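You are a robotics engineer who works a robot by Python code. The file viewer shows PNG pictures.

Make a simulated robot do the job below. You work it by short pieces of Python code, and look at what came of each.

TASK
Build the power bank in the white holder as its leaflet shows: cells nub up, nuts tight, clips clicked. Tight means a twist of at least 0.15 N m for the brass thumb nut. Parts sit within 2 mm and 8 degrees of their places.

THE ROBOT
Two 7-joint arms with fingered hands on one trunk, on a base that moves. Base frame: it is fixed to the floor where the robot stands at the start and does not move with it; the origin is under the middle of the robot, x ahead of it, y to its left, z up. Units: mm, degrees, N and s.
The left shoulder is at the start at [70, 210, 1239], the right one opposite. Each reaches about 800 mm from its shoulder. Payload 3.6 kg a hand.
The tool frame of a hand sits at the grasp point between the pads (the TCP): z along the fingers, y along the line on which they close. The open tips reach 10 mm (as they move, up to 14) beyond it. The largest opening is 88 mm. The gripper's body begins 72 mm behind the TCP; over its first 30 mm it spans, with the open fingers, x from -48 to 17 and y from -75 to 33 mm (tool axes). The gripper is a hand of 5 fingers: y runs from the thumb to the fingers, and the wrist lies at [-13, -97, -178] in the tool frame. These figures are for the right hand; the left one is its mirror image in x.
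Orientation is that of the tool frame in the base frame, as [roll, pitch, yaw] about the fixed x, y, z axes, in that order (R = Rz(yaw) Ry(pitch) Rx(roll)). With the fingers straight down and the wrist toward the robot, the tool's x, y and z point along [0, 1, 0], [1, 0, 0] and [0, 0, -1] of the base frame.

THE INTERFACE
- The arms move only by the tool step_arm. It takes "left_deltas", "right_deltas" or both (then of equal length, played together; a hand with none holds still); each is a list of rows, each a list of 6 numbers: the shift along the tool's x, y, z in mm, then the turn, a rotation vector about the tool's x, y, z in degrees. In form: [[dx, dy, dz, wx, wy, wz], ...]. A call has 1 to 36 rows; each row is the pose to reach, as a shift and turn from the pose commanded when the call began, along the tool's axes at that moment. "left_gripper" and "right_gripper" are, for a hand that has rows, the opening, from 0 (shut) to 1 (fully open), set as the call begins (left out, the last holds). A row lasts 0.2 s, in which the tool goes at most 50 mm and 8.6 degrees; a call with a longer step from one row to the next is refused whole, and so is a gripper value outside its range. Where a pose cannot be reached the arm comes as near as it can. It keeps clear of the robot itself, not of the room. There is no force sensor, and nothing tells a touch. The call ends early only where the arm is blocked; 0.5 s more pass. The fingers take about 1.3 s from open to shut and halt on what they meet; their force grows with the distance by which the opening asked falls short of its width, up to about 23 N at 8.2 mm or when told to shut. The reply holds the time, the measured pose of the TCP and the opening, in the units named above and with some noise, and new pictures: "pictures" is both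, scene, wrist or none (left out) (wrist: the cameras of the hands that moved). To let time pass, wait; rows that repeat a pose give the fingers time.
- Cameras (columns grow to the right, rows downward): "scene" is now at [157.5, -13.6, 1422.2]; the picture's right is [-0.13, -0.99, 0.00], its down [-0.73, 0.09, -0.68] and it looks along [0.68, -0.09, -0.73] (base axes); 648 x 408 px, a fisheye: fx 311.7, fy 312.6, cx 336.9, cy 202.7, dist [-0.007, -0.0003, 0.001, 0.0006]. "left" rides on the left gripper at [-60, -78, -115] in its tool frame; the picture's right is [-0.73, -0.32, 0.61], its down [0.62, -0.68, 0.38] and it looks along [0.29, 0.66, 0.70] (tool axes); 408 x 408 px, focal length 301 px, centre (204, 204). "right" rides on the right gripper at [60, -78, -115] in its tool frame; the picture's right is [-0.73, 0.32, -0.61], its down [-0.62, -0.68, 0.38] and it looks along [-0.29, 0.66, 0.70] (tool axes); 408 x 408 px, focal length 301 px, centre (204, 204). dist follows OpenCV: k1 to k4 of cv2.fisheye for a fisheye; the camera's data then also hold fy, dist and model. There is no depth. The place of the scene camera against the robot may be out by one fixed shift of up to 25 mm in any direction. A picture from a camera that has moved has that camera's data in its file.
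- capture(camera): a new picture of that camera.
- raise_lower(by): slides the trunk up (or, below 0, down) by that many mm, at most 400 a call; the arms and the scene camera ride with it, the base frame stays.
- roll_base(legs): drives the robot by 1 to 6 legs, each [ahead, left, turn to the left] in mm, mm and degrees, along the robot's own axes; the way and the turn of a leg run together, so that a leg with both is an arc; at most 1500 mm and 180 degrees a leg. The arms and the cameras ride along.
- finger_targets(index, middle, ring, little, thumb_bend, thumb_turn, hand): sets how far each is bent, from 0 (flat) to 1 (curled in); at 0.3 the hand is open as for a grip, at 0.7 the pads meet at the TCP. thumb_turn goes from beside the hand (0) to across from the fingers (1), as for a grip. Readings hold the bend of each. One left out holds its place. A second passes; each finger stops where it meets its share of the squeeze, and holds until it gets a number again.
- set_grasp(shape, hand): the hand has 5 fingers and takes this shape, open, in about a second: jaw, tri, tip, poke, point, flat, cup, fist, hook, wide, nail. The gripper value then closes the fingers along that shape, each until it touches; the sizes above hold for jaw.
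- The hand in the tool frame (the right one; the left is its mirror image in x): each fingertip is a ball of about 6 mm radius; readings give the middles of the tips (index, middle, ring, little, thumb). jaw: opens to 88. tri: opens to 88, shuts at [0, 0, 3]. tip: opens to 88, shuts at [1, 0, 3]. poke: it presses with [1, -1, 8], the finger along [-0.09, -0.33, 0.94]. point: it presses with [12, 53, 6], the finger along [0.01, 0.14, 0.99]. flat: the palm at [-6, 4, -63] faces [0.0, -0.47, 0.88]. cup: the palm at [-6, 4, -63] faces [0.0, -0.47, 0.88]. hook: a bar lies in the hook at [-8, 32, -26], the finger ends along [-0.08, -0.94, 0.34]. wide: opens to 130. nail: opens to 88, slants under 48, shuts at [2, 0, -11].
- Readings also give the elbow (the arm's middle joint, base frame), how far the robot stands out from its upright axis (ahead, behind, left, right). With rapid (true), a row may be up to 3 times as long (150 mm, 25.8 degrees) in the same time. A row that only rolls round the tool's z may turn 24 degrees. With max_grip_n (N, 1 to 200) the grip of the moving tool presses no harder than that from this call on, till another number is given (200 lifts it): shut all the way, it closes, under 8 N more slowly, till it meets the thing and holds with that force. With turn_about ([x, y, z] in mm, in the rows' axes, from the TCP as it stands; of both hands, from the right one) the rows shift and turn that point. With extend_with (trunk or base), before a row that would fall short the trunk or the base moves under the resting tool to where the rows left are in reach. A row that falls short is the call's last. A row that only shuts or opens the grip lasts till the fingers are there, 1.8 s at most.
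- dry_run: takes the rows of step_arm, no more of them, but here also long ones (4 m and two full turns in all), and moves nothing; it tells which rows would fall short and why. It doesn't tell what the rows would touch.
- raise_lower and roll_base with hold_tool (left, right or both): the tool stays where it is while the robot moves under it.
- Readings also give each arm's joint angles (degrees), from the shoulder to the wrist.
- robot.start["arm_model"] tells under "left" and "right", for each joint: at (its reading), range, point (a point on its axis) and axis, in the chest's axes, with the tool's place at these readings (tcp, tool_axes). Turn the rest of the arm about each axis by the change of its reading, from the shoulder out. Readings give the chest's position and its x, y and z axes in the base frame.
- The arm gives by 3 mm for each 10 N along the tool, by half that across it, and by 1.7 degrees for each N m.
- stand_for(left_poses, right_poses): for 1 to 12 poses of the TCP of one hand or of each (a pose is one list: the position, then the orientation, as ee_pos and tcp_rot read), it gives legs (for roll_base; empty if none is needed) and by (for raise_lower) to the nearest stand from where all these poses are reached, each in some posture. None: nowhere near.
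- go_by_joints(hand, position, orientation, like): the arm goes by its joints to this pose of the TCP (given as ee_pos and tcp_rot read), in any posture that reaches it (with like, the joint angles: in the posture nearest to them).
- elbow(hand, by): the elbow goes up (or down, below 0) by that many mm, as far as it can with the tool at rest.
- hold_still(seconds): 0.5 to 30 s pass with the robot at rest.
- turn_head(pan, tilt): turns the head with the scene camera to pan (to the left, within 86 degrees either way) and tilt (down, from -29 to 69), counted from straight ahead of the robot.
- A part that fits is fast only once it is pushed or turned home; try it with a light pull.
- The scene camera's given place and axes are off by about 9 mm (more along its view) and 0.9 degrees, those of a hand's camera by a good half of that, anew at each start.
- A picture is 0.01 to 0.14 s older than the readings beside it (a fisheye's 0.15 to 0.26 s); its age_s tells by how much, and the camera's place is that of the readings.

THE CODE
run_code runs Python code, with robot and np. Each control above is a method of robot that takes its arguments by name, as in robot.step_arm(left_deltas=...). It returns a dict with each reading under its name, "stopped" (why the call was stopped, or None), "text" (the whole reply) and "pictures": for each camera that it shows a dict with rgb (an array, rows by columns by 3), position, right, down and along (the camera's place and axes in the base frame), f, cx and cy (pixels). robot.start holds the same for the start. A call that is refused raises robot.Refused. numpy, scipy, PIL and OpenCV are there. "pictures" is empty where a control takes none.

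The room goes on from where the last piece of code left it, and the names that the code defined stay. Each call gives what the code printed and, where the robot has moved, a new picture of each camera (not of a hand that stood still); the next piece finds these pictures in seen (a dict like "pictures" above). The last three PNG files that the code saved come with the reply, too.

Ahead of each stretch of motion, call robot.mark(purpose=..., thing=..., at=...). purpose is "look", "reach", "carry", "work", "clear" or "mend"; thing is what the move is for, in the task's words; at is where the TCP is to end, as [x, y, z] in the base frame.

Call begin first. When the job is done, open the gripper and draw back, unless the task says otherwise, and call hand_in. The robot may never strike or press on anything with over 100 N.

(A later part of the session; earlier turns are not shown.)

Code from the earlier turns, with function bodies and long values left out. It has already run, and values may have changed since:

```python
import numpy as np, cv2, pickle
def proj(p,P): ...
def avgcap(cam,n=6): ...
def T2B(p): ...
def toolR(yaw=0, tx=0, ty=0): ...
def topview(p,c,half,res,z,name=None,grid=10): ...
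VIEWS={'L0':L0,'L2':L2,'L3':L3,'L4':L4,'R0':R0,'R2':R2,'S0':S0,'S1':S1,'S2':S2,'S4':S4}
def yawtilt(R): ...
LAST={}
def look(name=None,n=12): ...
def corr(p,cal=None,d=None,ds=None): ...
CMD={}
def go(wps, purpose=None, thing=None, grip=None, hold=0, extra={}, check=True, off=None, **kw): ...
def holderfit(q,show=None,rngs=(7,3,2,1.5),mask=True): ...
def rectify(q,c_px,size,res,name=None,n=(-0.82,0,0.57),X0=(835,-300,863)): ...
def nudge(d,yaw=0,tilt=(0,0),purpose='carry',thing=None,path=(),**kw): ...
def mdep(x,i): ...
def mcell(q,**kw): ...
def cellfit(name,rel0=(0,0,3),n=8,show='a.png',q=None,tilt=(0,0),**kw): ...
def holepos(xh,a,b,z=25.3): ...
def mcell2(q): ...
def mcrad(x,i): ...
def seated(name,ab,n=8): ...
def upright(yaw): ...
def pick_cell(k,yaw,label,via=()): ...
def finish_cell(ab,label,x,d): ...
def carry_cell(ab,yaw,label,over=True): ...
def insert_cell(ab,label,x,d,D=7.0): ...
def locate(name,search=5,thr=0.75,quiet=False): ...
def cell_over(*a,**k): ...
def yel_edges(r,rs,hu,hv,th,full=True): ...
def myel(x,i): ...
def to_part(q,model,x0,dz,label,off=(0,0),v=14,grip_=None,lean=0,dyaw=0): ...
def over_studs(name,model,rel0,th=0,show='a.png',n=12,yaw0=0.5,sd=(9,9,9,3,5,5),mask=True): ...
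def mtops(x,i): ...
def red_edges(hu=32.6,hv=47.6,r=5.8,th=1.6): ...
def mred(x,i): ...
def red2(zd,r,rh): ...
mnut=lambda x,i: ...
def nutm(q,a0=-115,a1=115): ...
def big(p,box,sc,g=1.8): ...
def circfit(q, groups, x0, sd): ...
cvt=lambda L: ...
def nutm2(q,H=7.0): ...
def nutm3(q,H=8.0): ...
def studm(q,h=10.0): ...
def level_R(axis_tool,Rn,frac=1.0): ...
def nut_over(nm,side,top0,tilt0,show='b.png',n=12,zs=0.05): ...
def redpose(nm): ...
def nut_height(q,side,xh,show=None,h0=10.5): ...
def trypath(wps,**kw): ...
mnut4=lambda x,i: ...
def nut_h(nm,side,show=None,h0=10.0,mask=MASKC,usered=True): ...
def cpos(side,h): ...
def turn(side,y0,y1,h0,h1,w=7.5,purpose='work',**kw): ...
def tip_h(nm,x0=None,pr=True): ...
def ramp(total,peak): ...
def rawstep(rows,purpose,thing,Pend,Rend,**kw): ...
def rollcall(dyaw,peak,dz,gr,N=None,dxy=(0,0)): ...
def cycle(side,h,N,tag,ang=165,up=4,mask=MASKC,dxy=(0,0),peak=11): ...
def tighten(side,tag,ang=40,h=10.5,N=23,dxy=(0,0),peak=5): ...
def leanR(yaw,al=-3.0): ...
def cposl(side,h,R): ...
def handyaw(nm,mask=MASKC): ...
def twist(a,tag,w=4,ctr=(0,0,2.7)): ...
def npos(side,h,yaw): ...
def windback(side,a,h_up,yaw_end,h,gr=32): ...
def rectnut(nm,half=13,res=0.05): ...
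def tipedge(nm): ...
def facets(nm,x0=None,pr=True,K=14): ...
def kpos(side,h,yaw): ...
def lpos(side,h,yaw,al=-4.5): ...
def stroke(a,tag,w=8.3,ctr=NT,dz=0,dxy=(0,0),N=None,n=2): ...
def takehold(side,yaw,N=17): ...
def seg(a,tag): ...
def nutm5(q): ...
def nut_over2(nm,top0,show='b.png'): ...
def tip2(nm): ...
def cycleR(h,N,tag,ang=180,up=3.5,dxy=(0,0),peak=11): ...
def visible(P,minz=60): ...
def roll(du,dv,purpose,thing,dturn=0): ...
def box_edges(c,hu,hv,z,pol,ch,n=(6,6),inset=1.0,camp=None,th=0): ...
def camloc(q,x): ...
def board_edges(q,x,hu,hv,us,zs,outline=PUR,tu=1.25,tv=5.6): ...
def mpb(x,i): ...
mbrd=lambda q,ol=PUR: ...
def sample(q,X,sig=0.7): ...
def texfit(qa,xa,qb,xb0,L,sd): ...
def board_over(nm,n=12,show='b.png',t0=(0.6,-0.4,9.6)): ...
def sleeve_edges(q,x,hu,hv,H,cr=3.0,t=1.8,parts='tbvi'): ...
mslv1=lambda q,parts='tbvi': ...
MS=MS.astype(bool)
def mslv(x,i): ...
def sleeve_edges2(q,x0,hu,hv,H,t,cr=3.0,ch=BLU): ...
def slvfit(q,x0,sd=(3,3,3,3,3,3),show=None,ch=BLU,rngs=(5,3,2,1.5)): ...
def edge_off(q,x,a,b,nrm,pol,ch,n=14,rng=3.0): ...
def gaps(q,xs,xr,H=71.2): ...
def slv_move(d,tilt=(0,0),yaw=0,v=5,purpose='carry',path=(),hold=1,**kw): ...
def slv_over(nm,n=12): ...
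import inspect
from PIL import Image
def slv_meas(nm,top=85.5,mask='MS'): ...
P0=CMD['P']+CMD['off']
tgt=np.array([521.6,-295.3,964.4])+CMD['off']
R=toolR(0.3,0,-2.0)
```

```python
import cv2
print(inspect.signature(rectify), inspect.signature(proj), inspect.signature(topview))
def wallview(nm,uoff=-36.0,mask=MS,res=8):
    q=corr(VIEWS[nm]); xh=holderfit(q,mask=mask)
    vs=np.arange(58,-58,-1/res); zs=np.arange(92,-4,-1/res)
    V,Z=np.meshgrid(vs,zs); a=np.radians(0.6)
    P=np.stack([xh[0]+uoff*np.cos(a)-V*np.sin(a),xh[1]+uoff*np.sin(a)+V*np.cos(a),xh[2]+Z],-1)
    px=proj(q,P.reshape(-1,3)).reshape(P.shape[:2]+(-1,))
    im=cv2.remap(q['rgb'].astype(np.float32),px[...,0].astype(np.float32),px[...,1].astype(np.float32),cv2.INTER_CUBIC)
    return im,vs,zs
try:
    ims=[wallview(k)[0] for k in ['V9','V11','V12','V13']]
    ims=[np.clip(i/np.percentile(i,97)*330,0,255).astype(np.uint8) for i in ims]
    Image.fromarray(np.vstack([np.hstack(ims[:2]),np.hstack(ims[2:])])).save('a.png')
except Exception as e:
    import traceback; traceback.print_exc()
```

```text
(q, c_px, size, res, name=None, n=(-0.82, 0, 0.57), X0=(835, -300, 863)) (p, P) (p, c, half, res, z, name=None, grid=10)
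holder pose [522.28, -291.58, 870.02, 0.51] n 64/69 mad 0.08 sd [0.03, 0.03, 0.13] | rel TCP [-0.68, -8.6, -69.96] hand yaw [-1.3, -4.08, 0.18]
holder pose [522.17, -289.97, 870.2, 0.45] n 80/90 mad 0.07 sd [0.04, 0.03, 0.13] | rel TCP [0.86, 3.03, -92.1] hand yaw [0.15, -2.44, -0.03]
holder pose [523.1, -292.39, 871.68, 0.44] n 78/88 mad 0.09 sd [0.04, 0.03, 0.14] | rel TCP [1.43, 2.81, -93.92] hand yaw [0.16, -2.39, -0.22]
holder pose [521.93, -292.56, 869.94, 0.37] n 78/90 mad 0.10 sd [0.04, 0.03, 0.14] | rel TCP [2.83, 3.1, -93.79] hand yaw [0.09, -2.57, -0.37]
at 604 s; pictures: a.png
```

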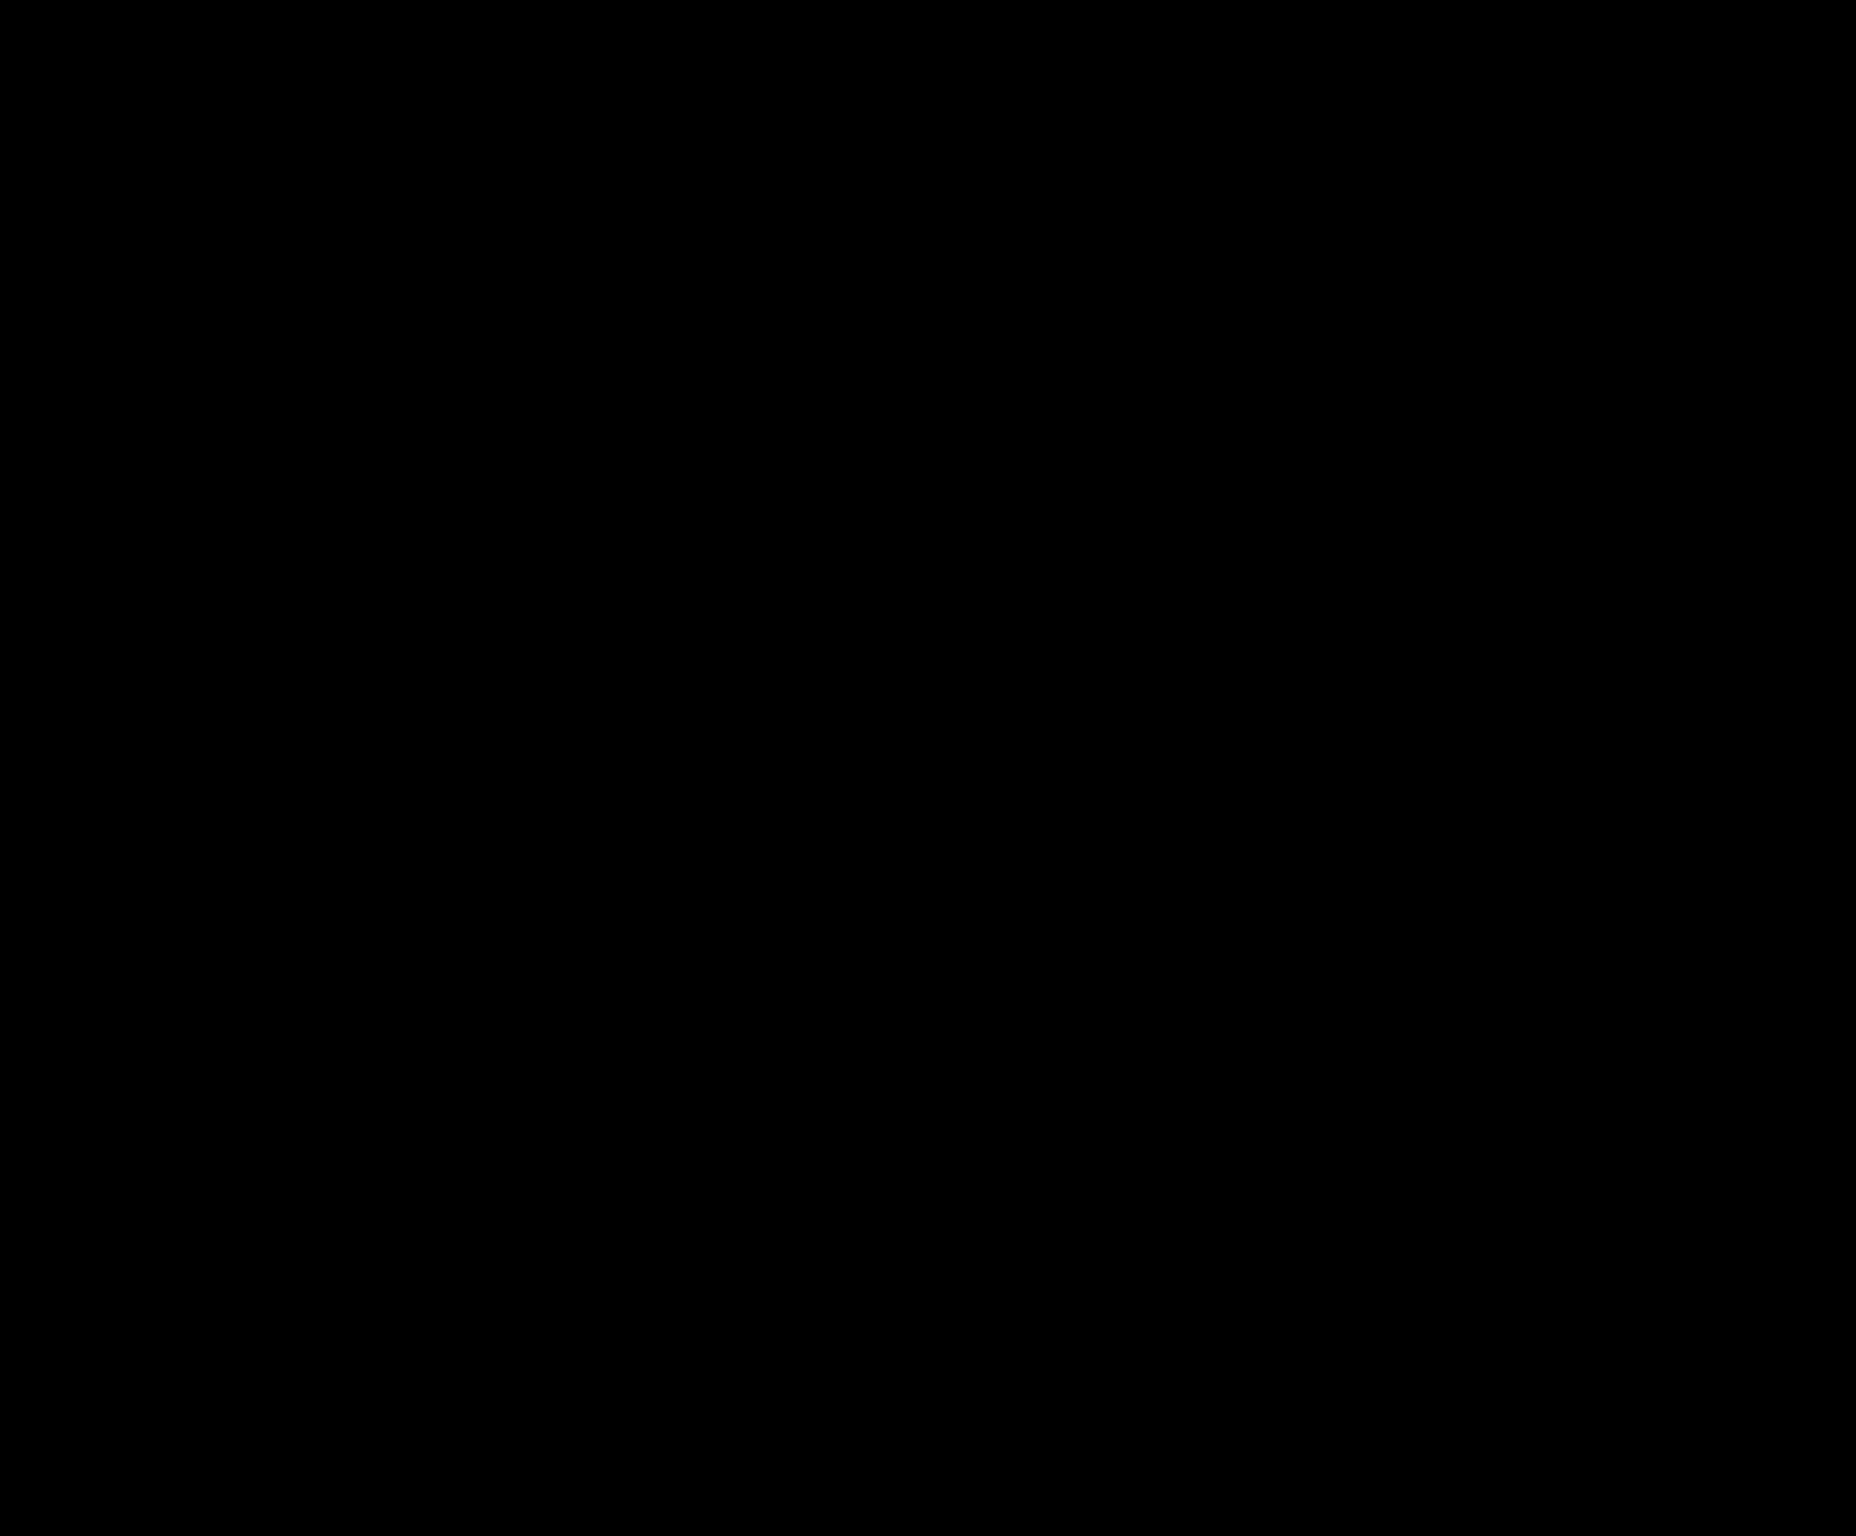

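```python
print(T2B(np.array([[1.,0,0],[0,1,0]])) if True else '')
def T2Bn(P):
    P=np.asarray(P,float); a=np.radians(18); M=np.array([[np.cos(a),-np.sin(a),0],[np.sin(a),np.cos(a),0],[0,0,1]]); return P@M.T
print(T2B(np.array([500.,-200,10])),T2Bn([500.,-200,10]))
def wallview(nm,uoff=-36.0,mask=MS,res=8):
    q=corr(VIEWS[nm]); xh=holderfit(q,mask=mask)
    vs=np.arange(58,-58,-1/res); zs=np.arange(92,-4,-1/res)
    V,Z=np.meshgrid(vs,zs); a=np.radians(0.6)
    P=np.stack([xh[0]+uoff*np.cos(a)-V*np.sin(a),xh[1]+uoff*np.sin(a)+V*np.cos(a),xh[2]+Z],-1)
    px=np.asarray(proj(q,T2Bn(P.reshape(-1,3)))).reshape(P.shape[:2]+(-1,))
    im=cv2.remap(q['rgb'].astype(np.float32),px[...,0].astype(np.float32),px[...,1].astype(np.float32),cv2.INTER_CUBIC)
    return im,vs,zs
ims=[wallview(k)[0] for k in ['V9','V11','V12','V13']]
ims=[np.clip(i/np.percentile(i,97)*330,0,255).astype(np.uint8) for i in ims]
Image.fromarray(np.vstack([np.hstack(ims[:2]),np.hstack(ims[2:])])).save('a.png')
```

```text
[[ 0.95105652  0.30901699  0.        ]
 [-0.30901699  0.95105652  0.        ]]
[537.33165702 -35.70280607  10.        ] [537.33165702 -35.70280607  10.        ]
holder pose [522.28, -291.58, 870.02, 0.51] n 64/69 mad 0.08 sd [0.03, 0.03, 0.13] | rel TCP [-0.68, -8.6, -69.96] hand yaw [-1.3, -4.08, 0.18]
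holder pose [522.17, -289.97, 870.2, 0.45] n 80/90 mad 0.07 sd [0.04, 0.03, 0.13] | rel TCP [0.86, 3.03, -92.1] hand yaw [0.15, -2.44, -0.03]
holder pose [523.1, -292.39, 871.68, 0.44] n 78/88 mad 0.09 sd [0.04, 0.03, 0.14] | rel TCP [1.43, 2.81, -93.92] hand yaw [0.16, -2.39, -0.22]
holder pose [521.93, -292.56, 869.94, 0.37] n 78/90 mad 0.10 sd [0.04, 0.03, 0.14] | rel TCP [2.83, 3.1, -93.79] hand yaw [0.09, -2.57, -0.37]
at 604 s; pictures: a.png
```

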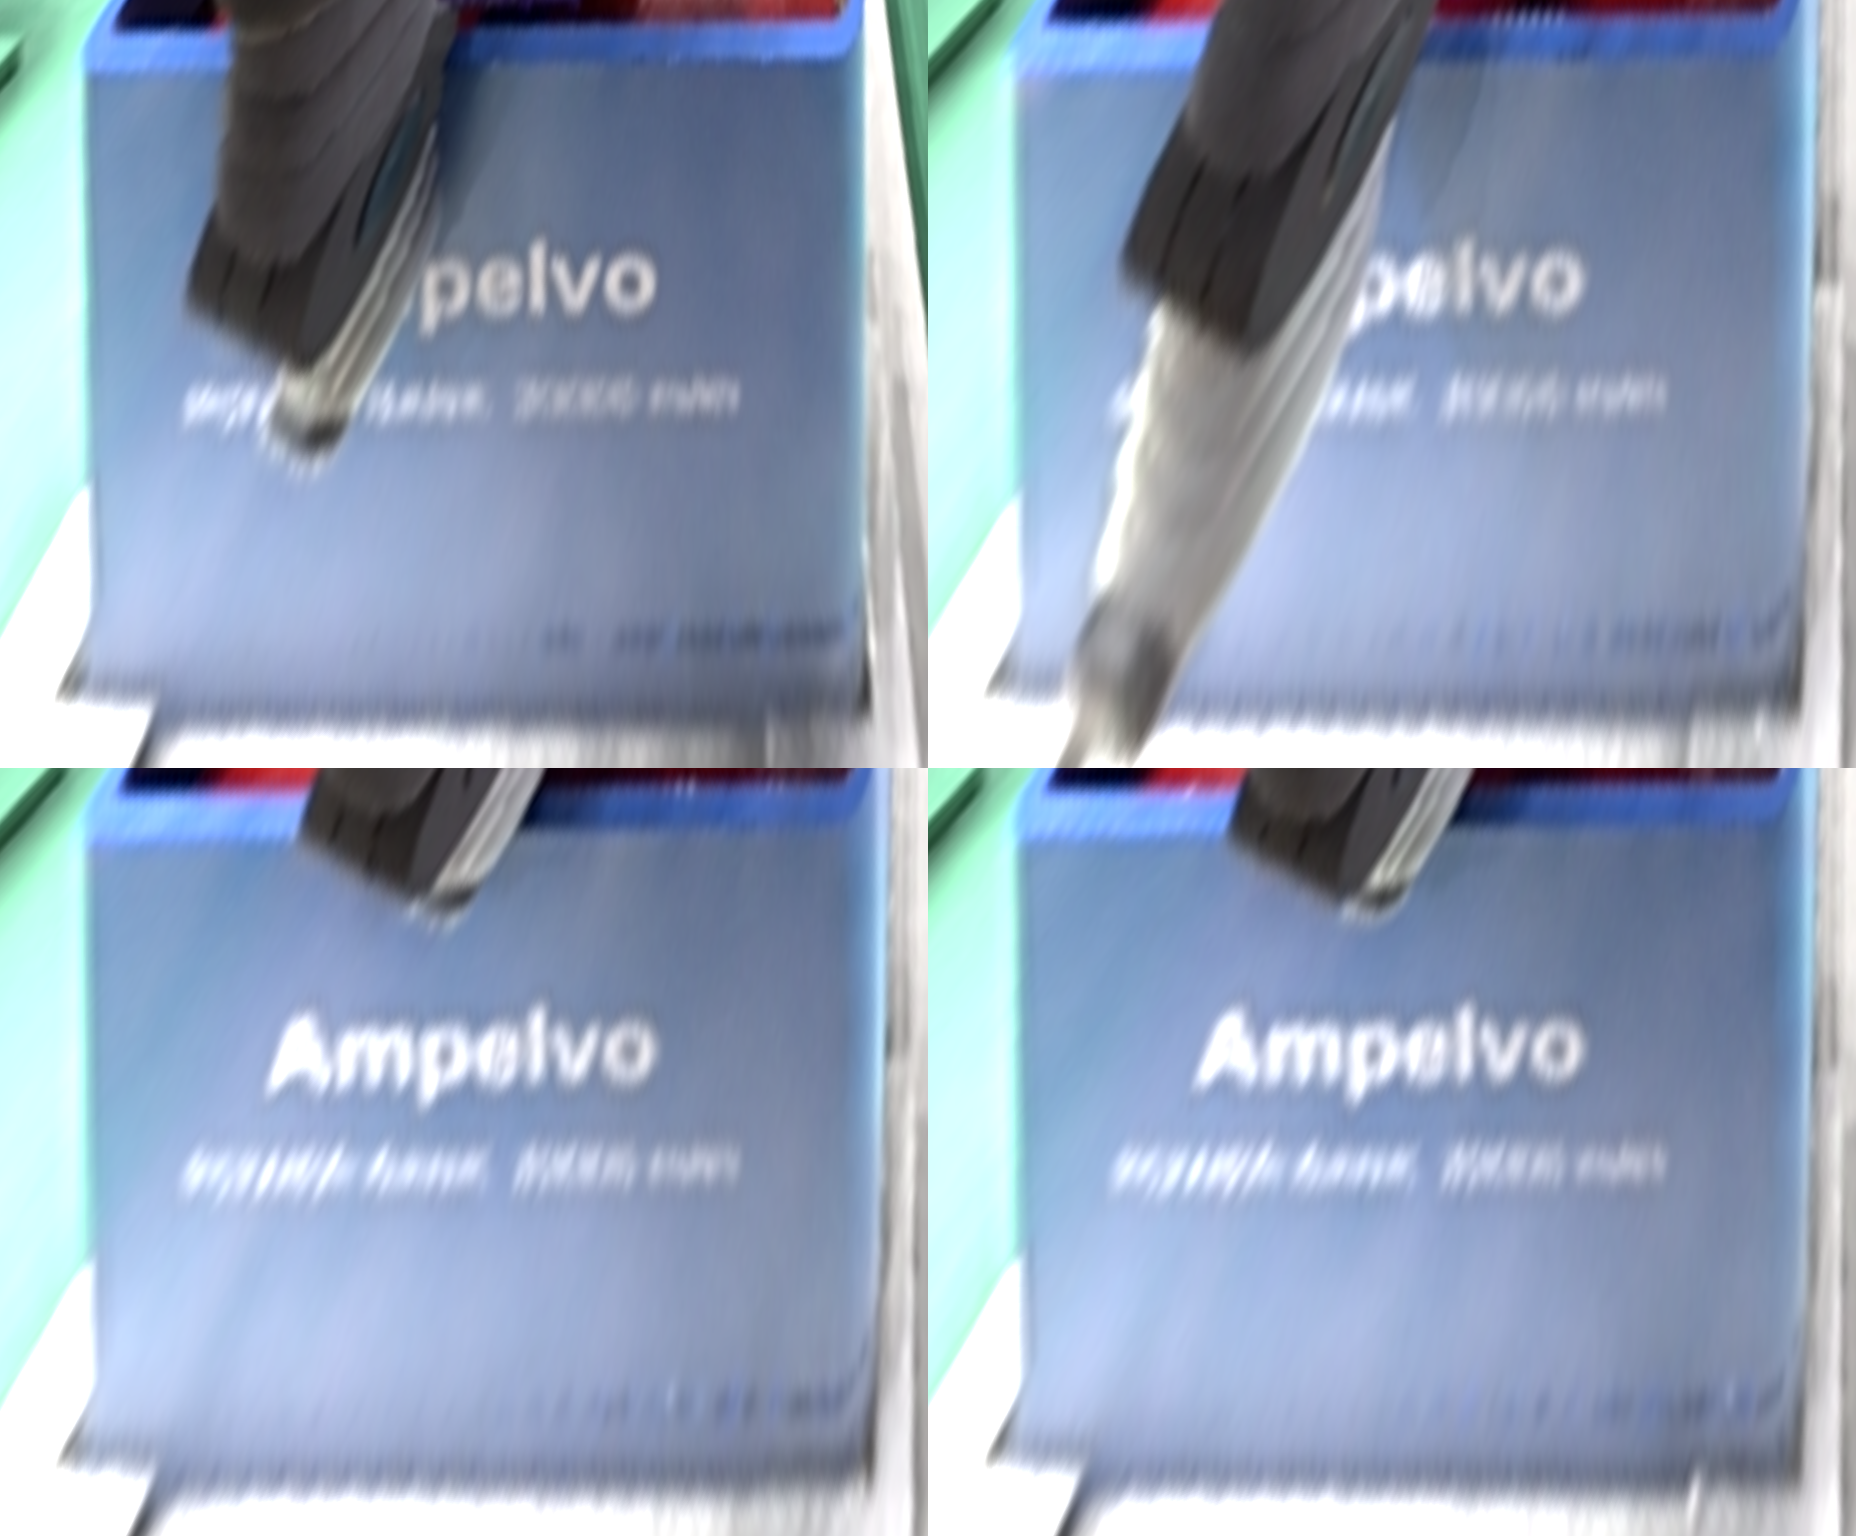

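```python
nudge([0,0,11.3],purpose='work',thing='blue sleeve',v=3,hold=1)
p=look('V14',8)
x,xh,q=slv_meas('V14',86)
print(LAST['r']['left_fingertips'])
Image.fromarray(np.clip(VIEWS['V14']['rgb']*1.5,0,255).astype(np.uint8)).resize((1224,1224),Image.LANCZOS).save('a.png')
ims=[wallview(k)[0] for k in ['V13','V14']]
ims=[np.clip(i/np.percentile(i,97)*330,0,255).astype(np.uint8) for i in ims]
Image.fromarray(np.hstack(ims)).save('b.png')
```

```text
t=605.3 TCP [520.3, -295.7, 967.4] yaw/tilt [0.07, -2.36, -0.01]  err [-1.3, -0.4, -1.8] rot [-0.36, -0.01, -0.23] open 62.0 q [134, 10, -125, 129, 81, -69, 138] 
holder pose [521.99, -292.65, 871.05, 0.37] n 82/90 mad 0.08 sd [0.04, 0.03, 0.14] | rel TCP [1.65, 3.04, -96.38] hand yaw [0.07, -2.36, -0.01]
sleeve pose [522.22, -292.84, 958.42, -0.09, -0.82, 1.27] n 51/71 mad 0.21 sd [0.05, 0.14, 0.12] | rel TCP [1.88, 2.85, -9.02] hand yaw [0.07, -2.36, -0.01]
  tool [3.22 1.89 8.89] top - holder [ 0.23 -0.19 87.36] yaw/tilt [-0.09 -0.82  1.27]
[[-4.4, 33.1, 5.6], [9.6, 38.4, 2.6], [22.7, 36.3, -0.4], [34.8, 35.7, -11.1], [0.5, -30.9, 3.3]]
holder pose [521.93, -292.56, 869.94, 0.37] n 78/90 mad 0.10 sd [0.04, 0.03, 0.14] | rel TCP [2.83, 3.1, -93.79] hand yaw [0.09, -2.57, -0.37]
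holder pose [521.99, -292.65, 871.05, 0.37] n 82/90 mad 0.08 sd [0.04, 0.03, 0.14] | rel TCP [1.65, 3.04, -96.38] hand yaw [0.07, -2.36, -0.01]
at 605 s; pictures: scene, a.png, b.png
```

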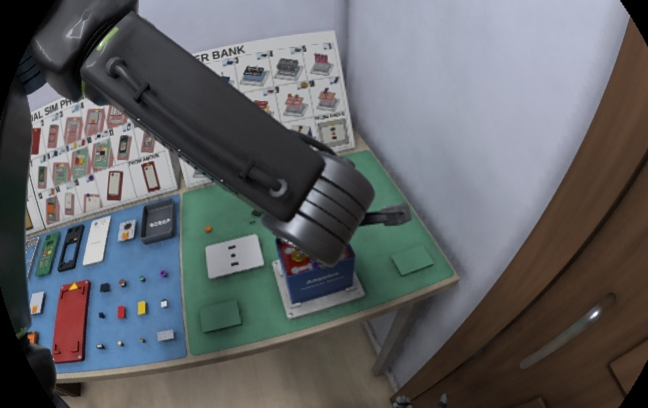

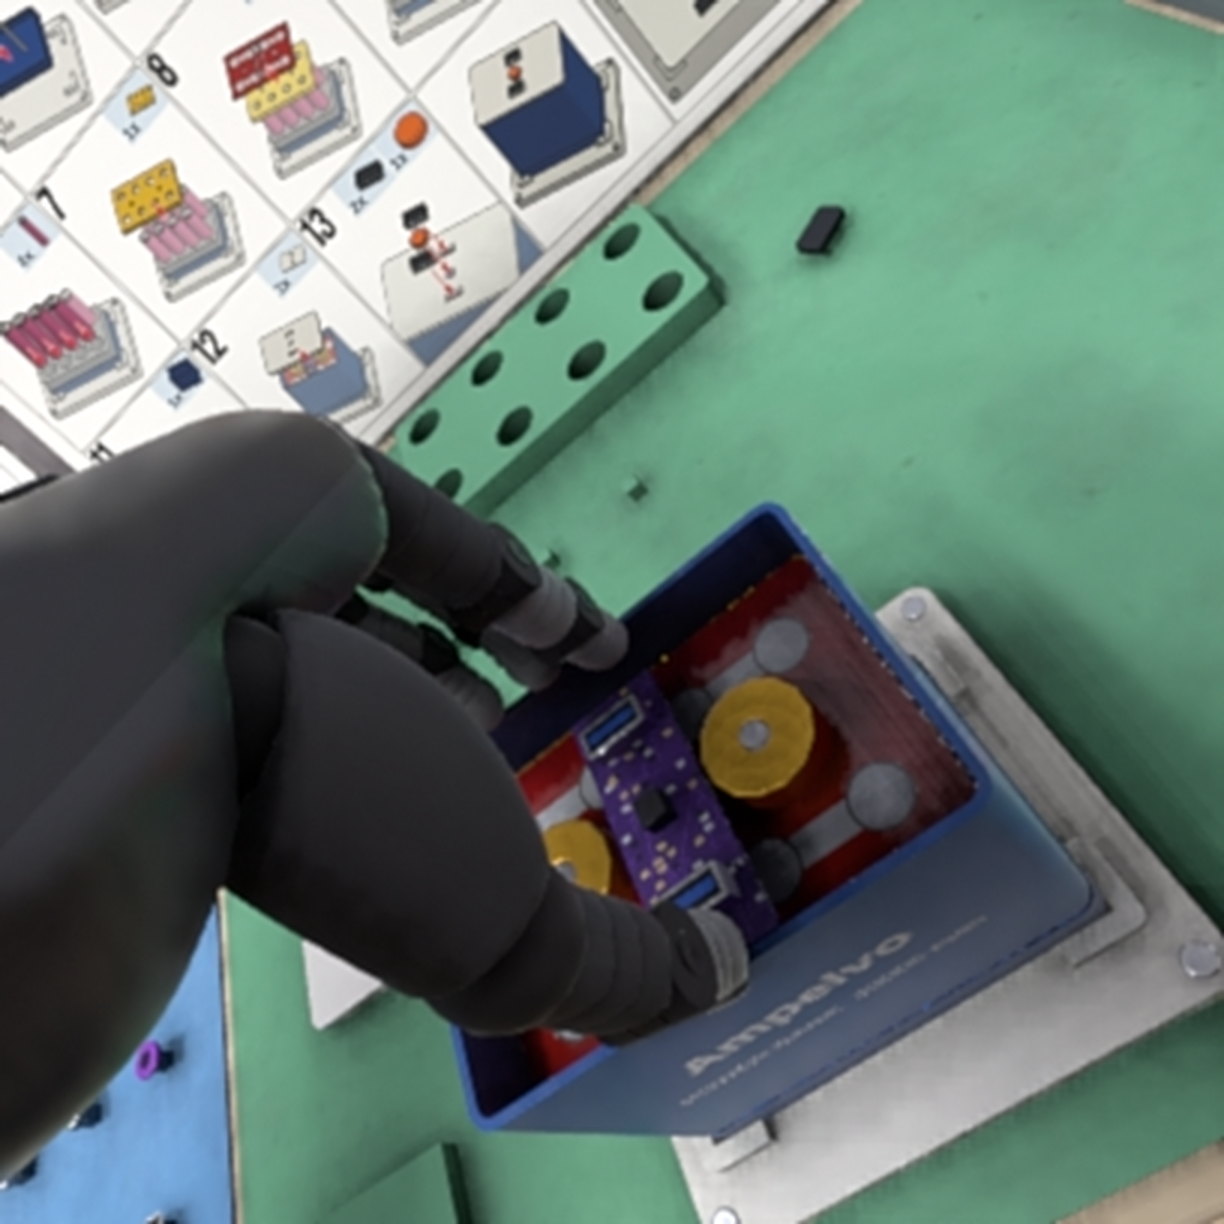

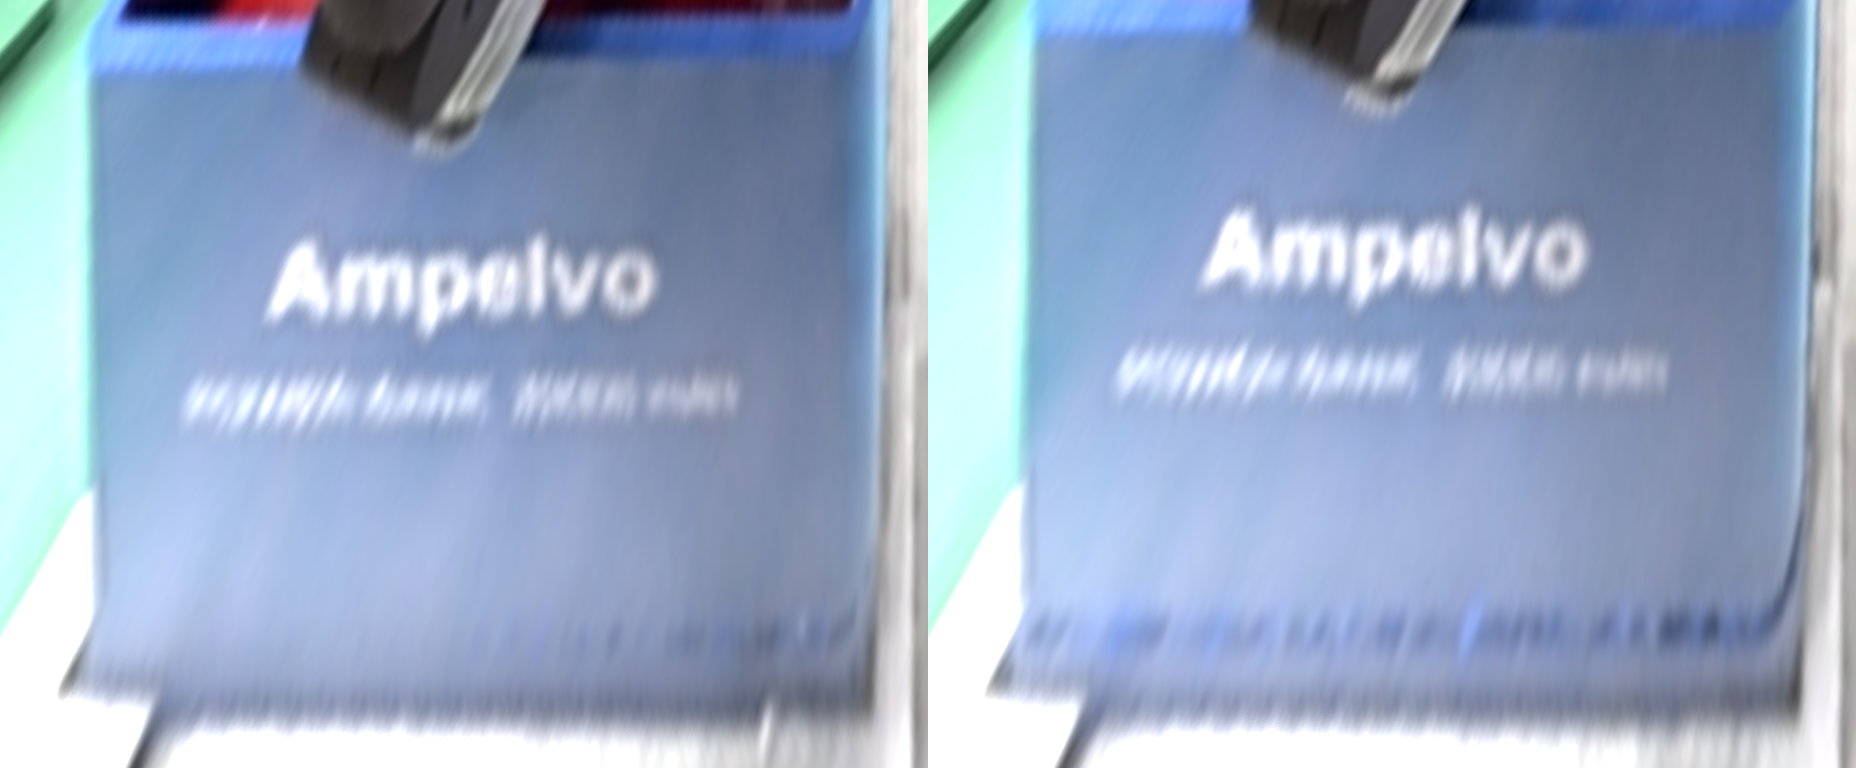

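```python
p,_=avgcap('scene',30); VIEWS['SC14']=p
def cr(p,box=(280,265,365,315),s=16):
    a=p['rgb'][box[1]:box[3],box[0]:box[2]].astype(np.float32)
    a=a/np.percentile(a,60)*130
    return np.clip(cv2.resize(a,None,fx=s,fy=s,interpolation=cv2.INTER_CUBIC),0,255).astype(np.uint8)
Image.fromarray(np.vstack([cr(VIEWS['SC9']),cr(VIEWS['SC14'])])).save('a.png')
print(list(VIEWS.keys()))
```

```text
['L0', 'L2', 'L3', 'L4', 'R0', 'R2', 'S0', 'S1', 'S2', 'S4', 'L5', 'L5b', 'L6', 'L7', 'L8', 'L10', 'L11', 'L12', 'H1', 'H2', 'H3', 'H4', 'H5', 'K1', 'K2', 'K3', 'K4', 'K5', 'K6', 'K7', 'K8', 'K9', 'K10', 'K11', 'K12', 'K13', 'K14', 'G0', 'G1', 'G2', 'G3', 'G4', 'G5', 'G6', 'G7', 'G8', 'C0', 'C1', 'C2', 'C3', 'C4', 'C5', 'C6', 'Pc1', 'Qc1', 'O18-11', 'N18-11', 'I18-11', 'S2c', 'Pc2', 'Qc2', 'O1811', 'N1811', 'I1811', 'S3c', 'Pc3', 'Qc3', 'O1834', 'N1834', 'I1834', 'S1834', 'Pc4', 'Qc4', 'O-18-34', 'N-18-34', 'I-18-34', 'S-18-34', 'Pc5', 'Qc5', 'O-18-11', 'N-18-11', 'I-18-11', 'S-18-11', 'Pc6', 'Qc6', 'O-1811', 'N-1811', 'I-1811', 'S-1811', 'Pc7', 'Qc7', 'O-1834', 'N-1834', 'I-1834', 'S-1834', 'Y1', 'Y2', 'Y3', 'Y4', 'Y5', 'Y6', 'Y7', 'Y8', 'R1', 'R2b', 'R3', 'R4', 'R5', 'R6', 'R7', 'R8', 'R9', 'R10', 'R11', 'R12', 'R13', 'R14', 'N0', 'N1', 'N2', 'N3', 'N4', 'N5', 'N6', 'N7', 'N8', 'N9', 'N10', 'N11', 'N12', 'N13', 'N14', 'N15', 'N16', 'N17', 'N18', 'N19', 'N20', 'N21g', 'N21', 'N22g', 'N22', 'N23g', 'N23', 'N24g', 'N24', 'N25g', 'N25', 'N26g', 'N26', 'N27', 'N28', 'N29', 'N30', 'N31', 'N32', 'N33g', 'N33', 'N34', 'N35g', 'N35', 'N36g', 'N36', 'N37', 'N38', 'N39', 'N40g', 'N40', 'N41', 'N42', 'N43g', 'N43', 'N440', 'N45', 'M0', 'M1', 'M2', 'M3', 'M4', 'M5', 'M6', 'M7g', 'M7', 'M80g', 'M80', 'M81g', 'M81', 'M82g', 'M82', 'M90g', 'M90', 'M100g', 'M100', 'M101g', 'M101', 'M110g',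 'M110', 'M111g', 'M111', 'M12', 'M13', 'M14g', 'M14', 'M15', 'M16', 'M17g', 'M17', 'U0', 'U1', 'U2', 'U3', 'U4', 'U5', 'U6', 'U7', 'U8', 'U9', 'U10', 'U11', 'V0', 'V1', 'V2', 'V3', 'V4', 'V5', 'V6', 'V7', 'V8', 'SC8', 'V9', 'SC9', 'V10', 'V11', 'V12', 'V13', 'V14', 'SC14']
at 605 s; pictures: a.png
```

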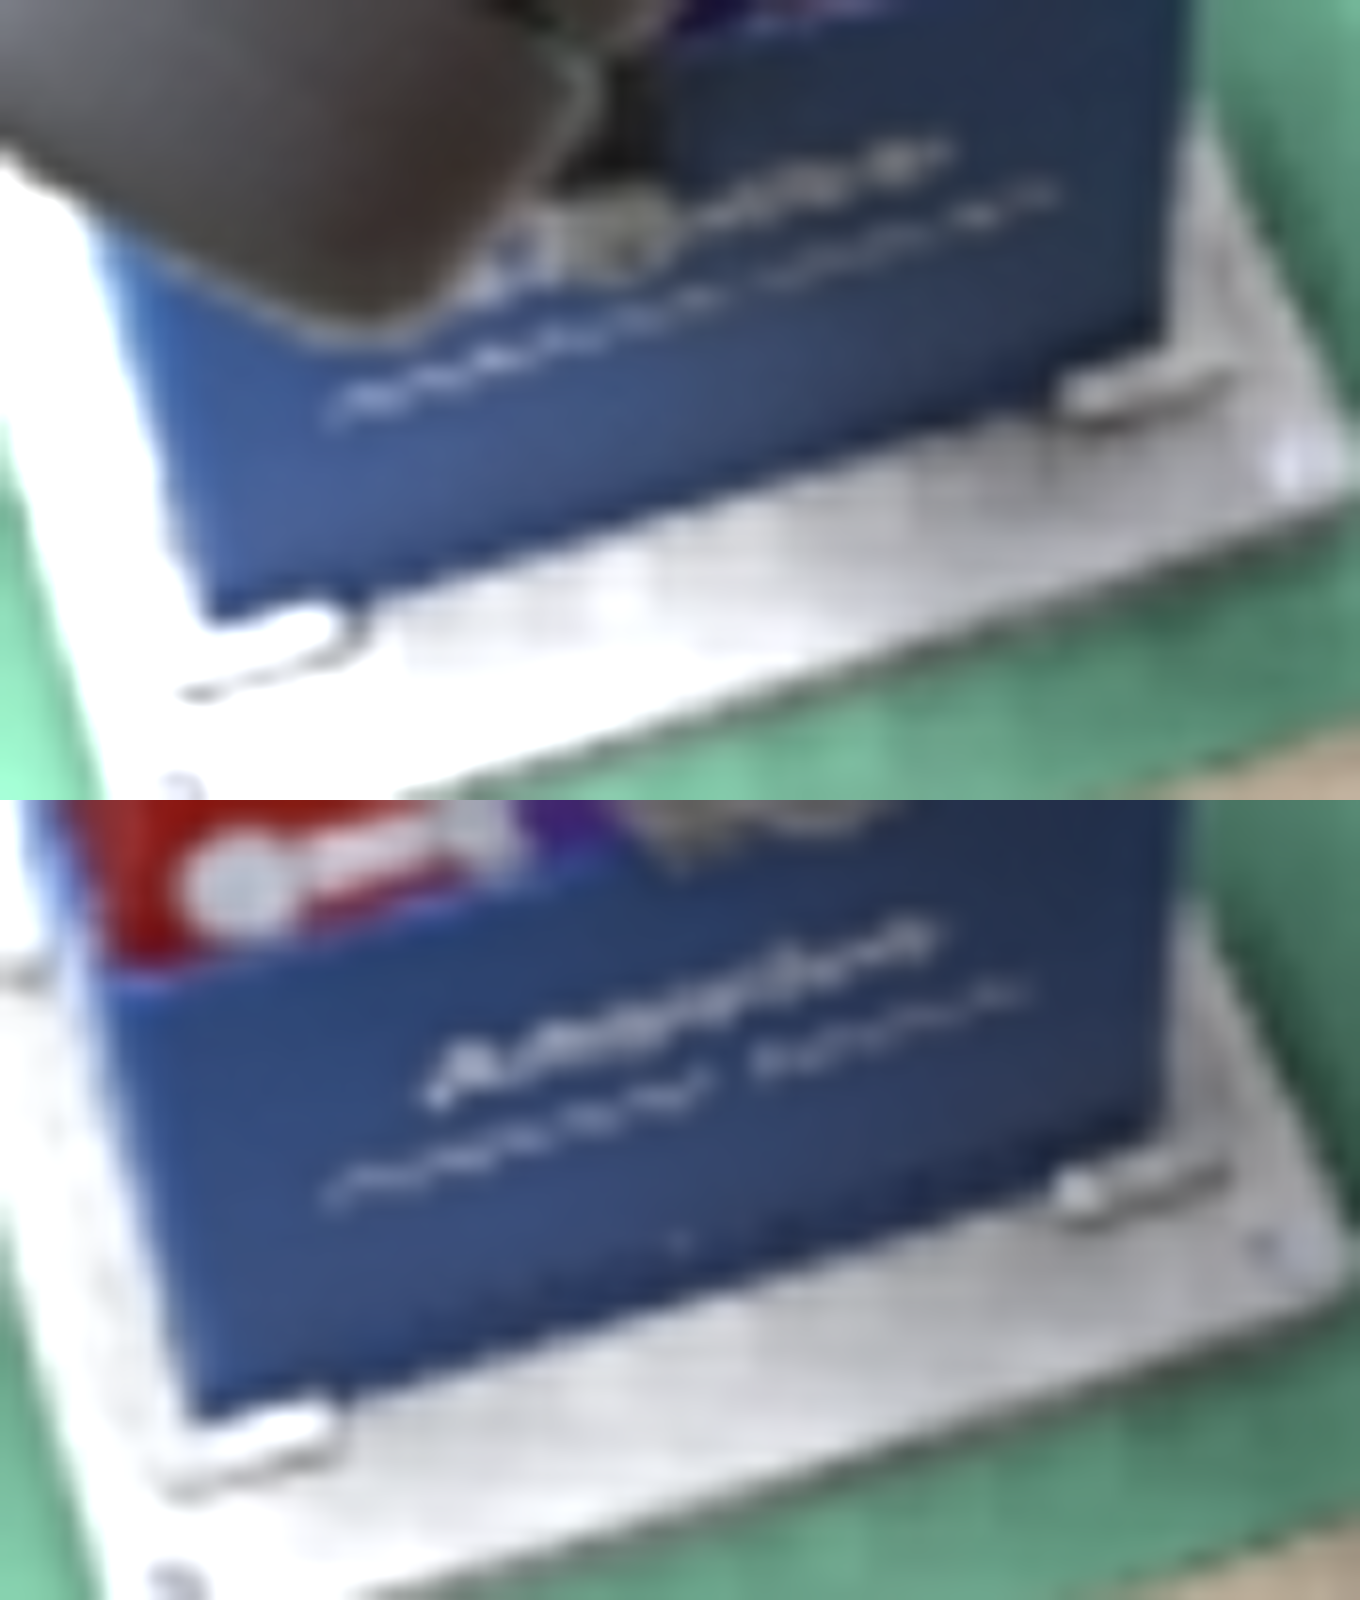

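```python
def show(names,fn,scale=2.2,gain=1.4,cols=2):
    ims=[]
    for k in names:
        a=VIEWS[k]['rgb'].astype(np.float32); a=a/np.percentile(a,60)*120*gain/1.4
        a=np.clip(cv2.resize(a,None,fx=scale,fy=scale,interpolation=cv2.INTER_CUBIC),0,255).astype(np.uint8).copy()
        cv2.putText(a,k,(10,40),0,1.2,(255,255,0),2); ims.append(a)
    while len(ims)%cols: ims.append(np.zeros_like(ims[0]))
    Image.fromarray(np.vstack([np.hstack(ims[i:i+cols]) for i in range(0,len(ims),cols)])).save(fn)
show(['H3','H5','K7','K8'],'a.png')
show(['V0','V1','V2','V4'],'b.png')
show(['L5','L6','L7','L8'],'c.png')
```

```text
at 605 s; pictures: a.png, b.png, c.png
```

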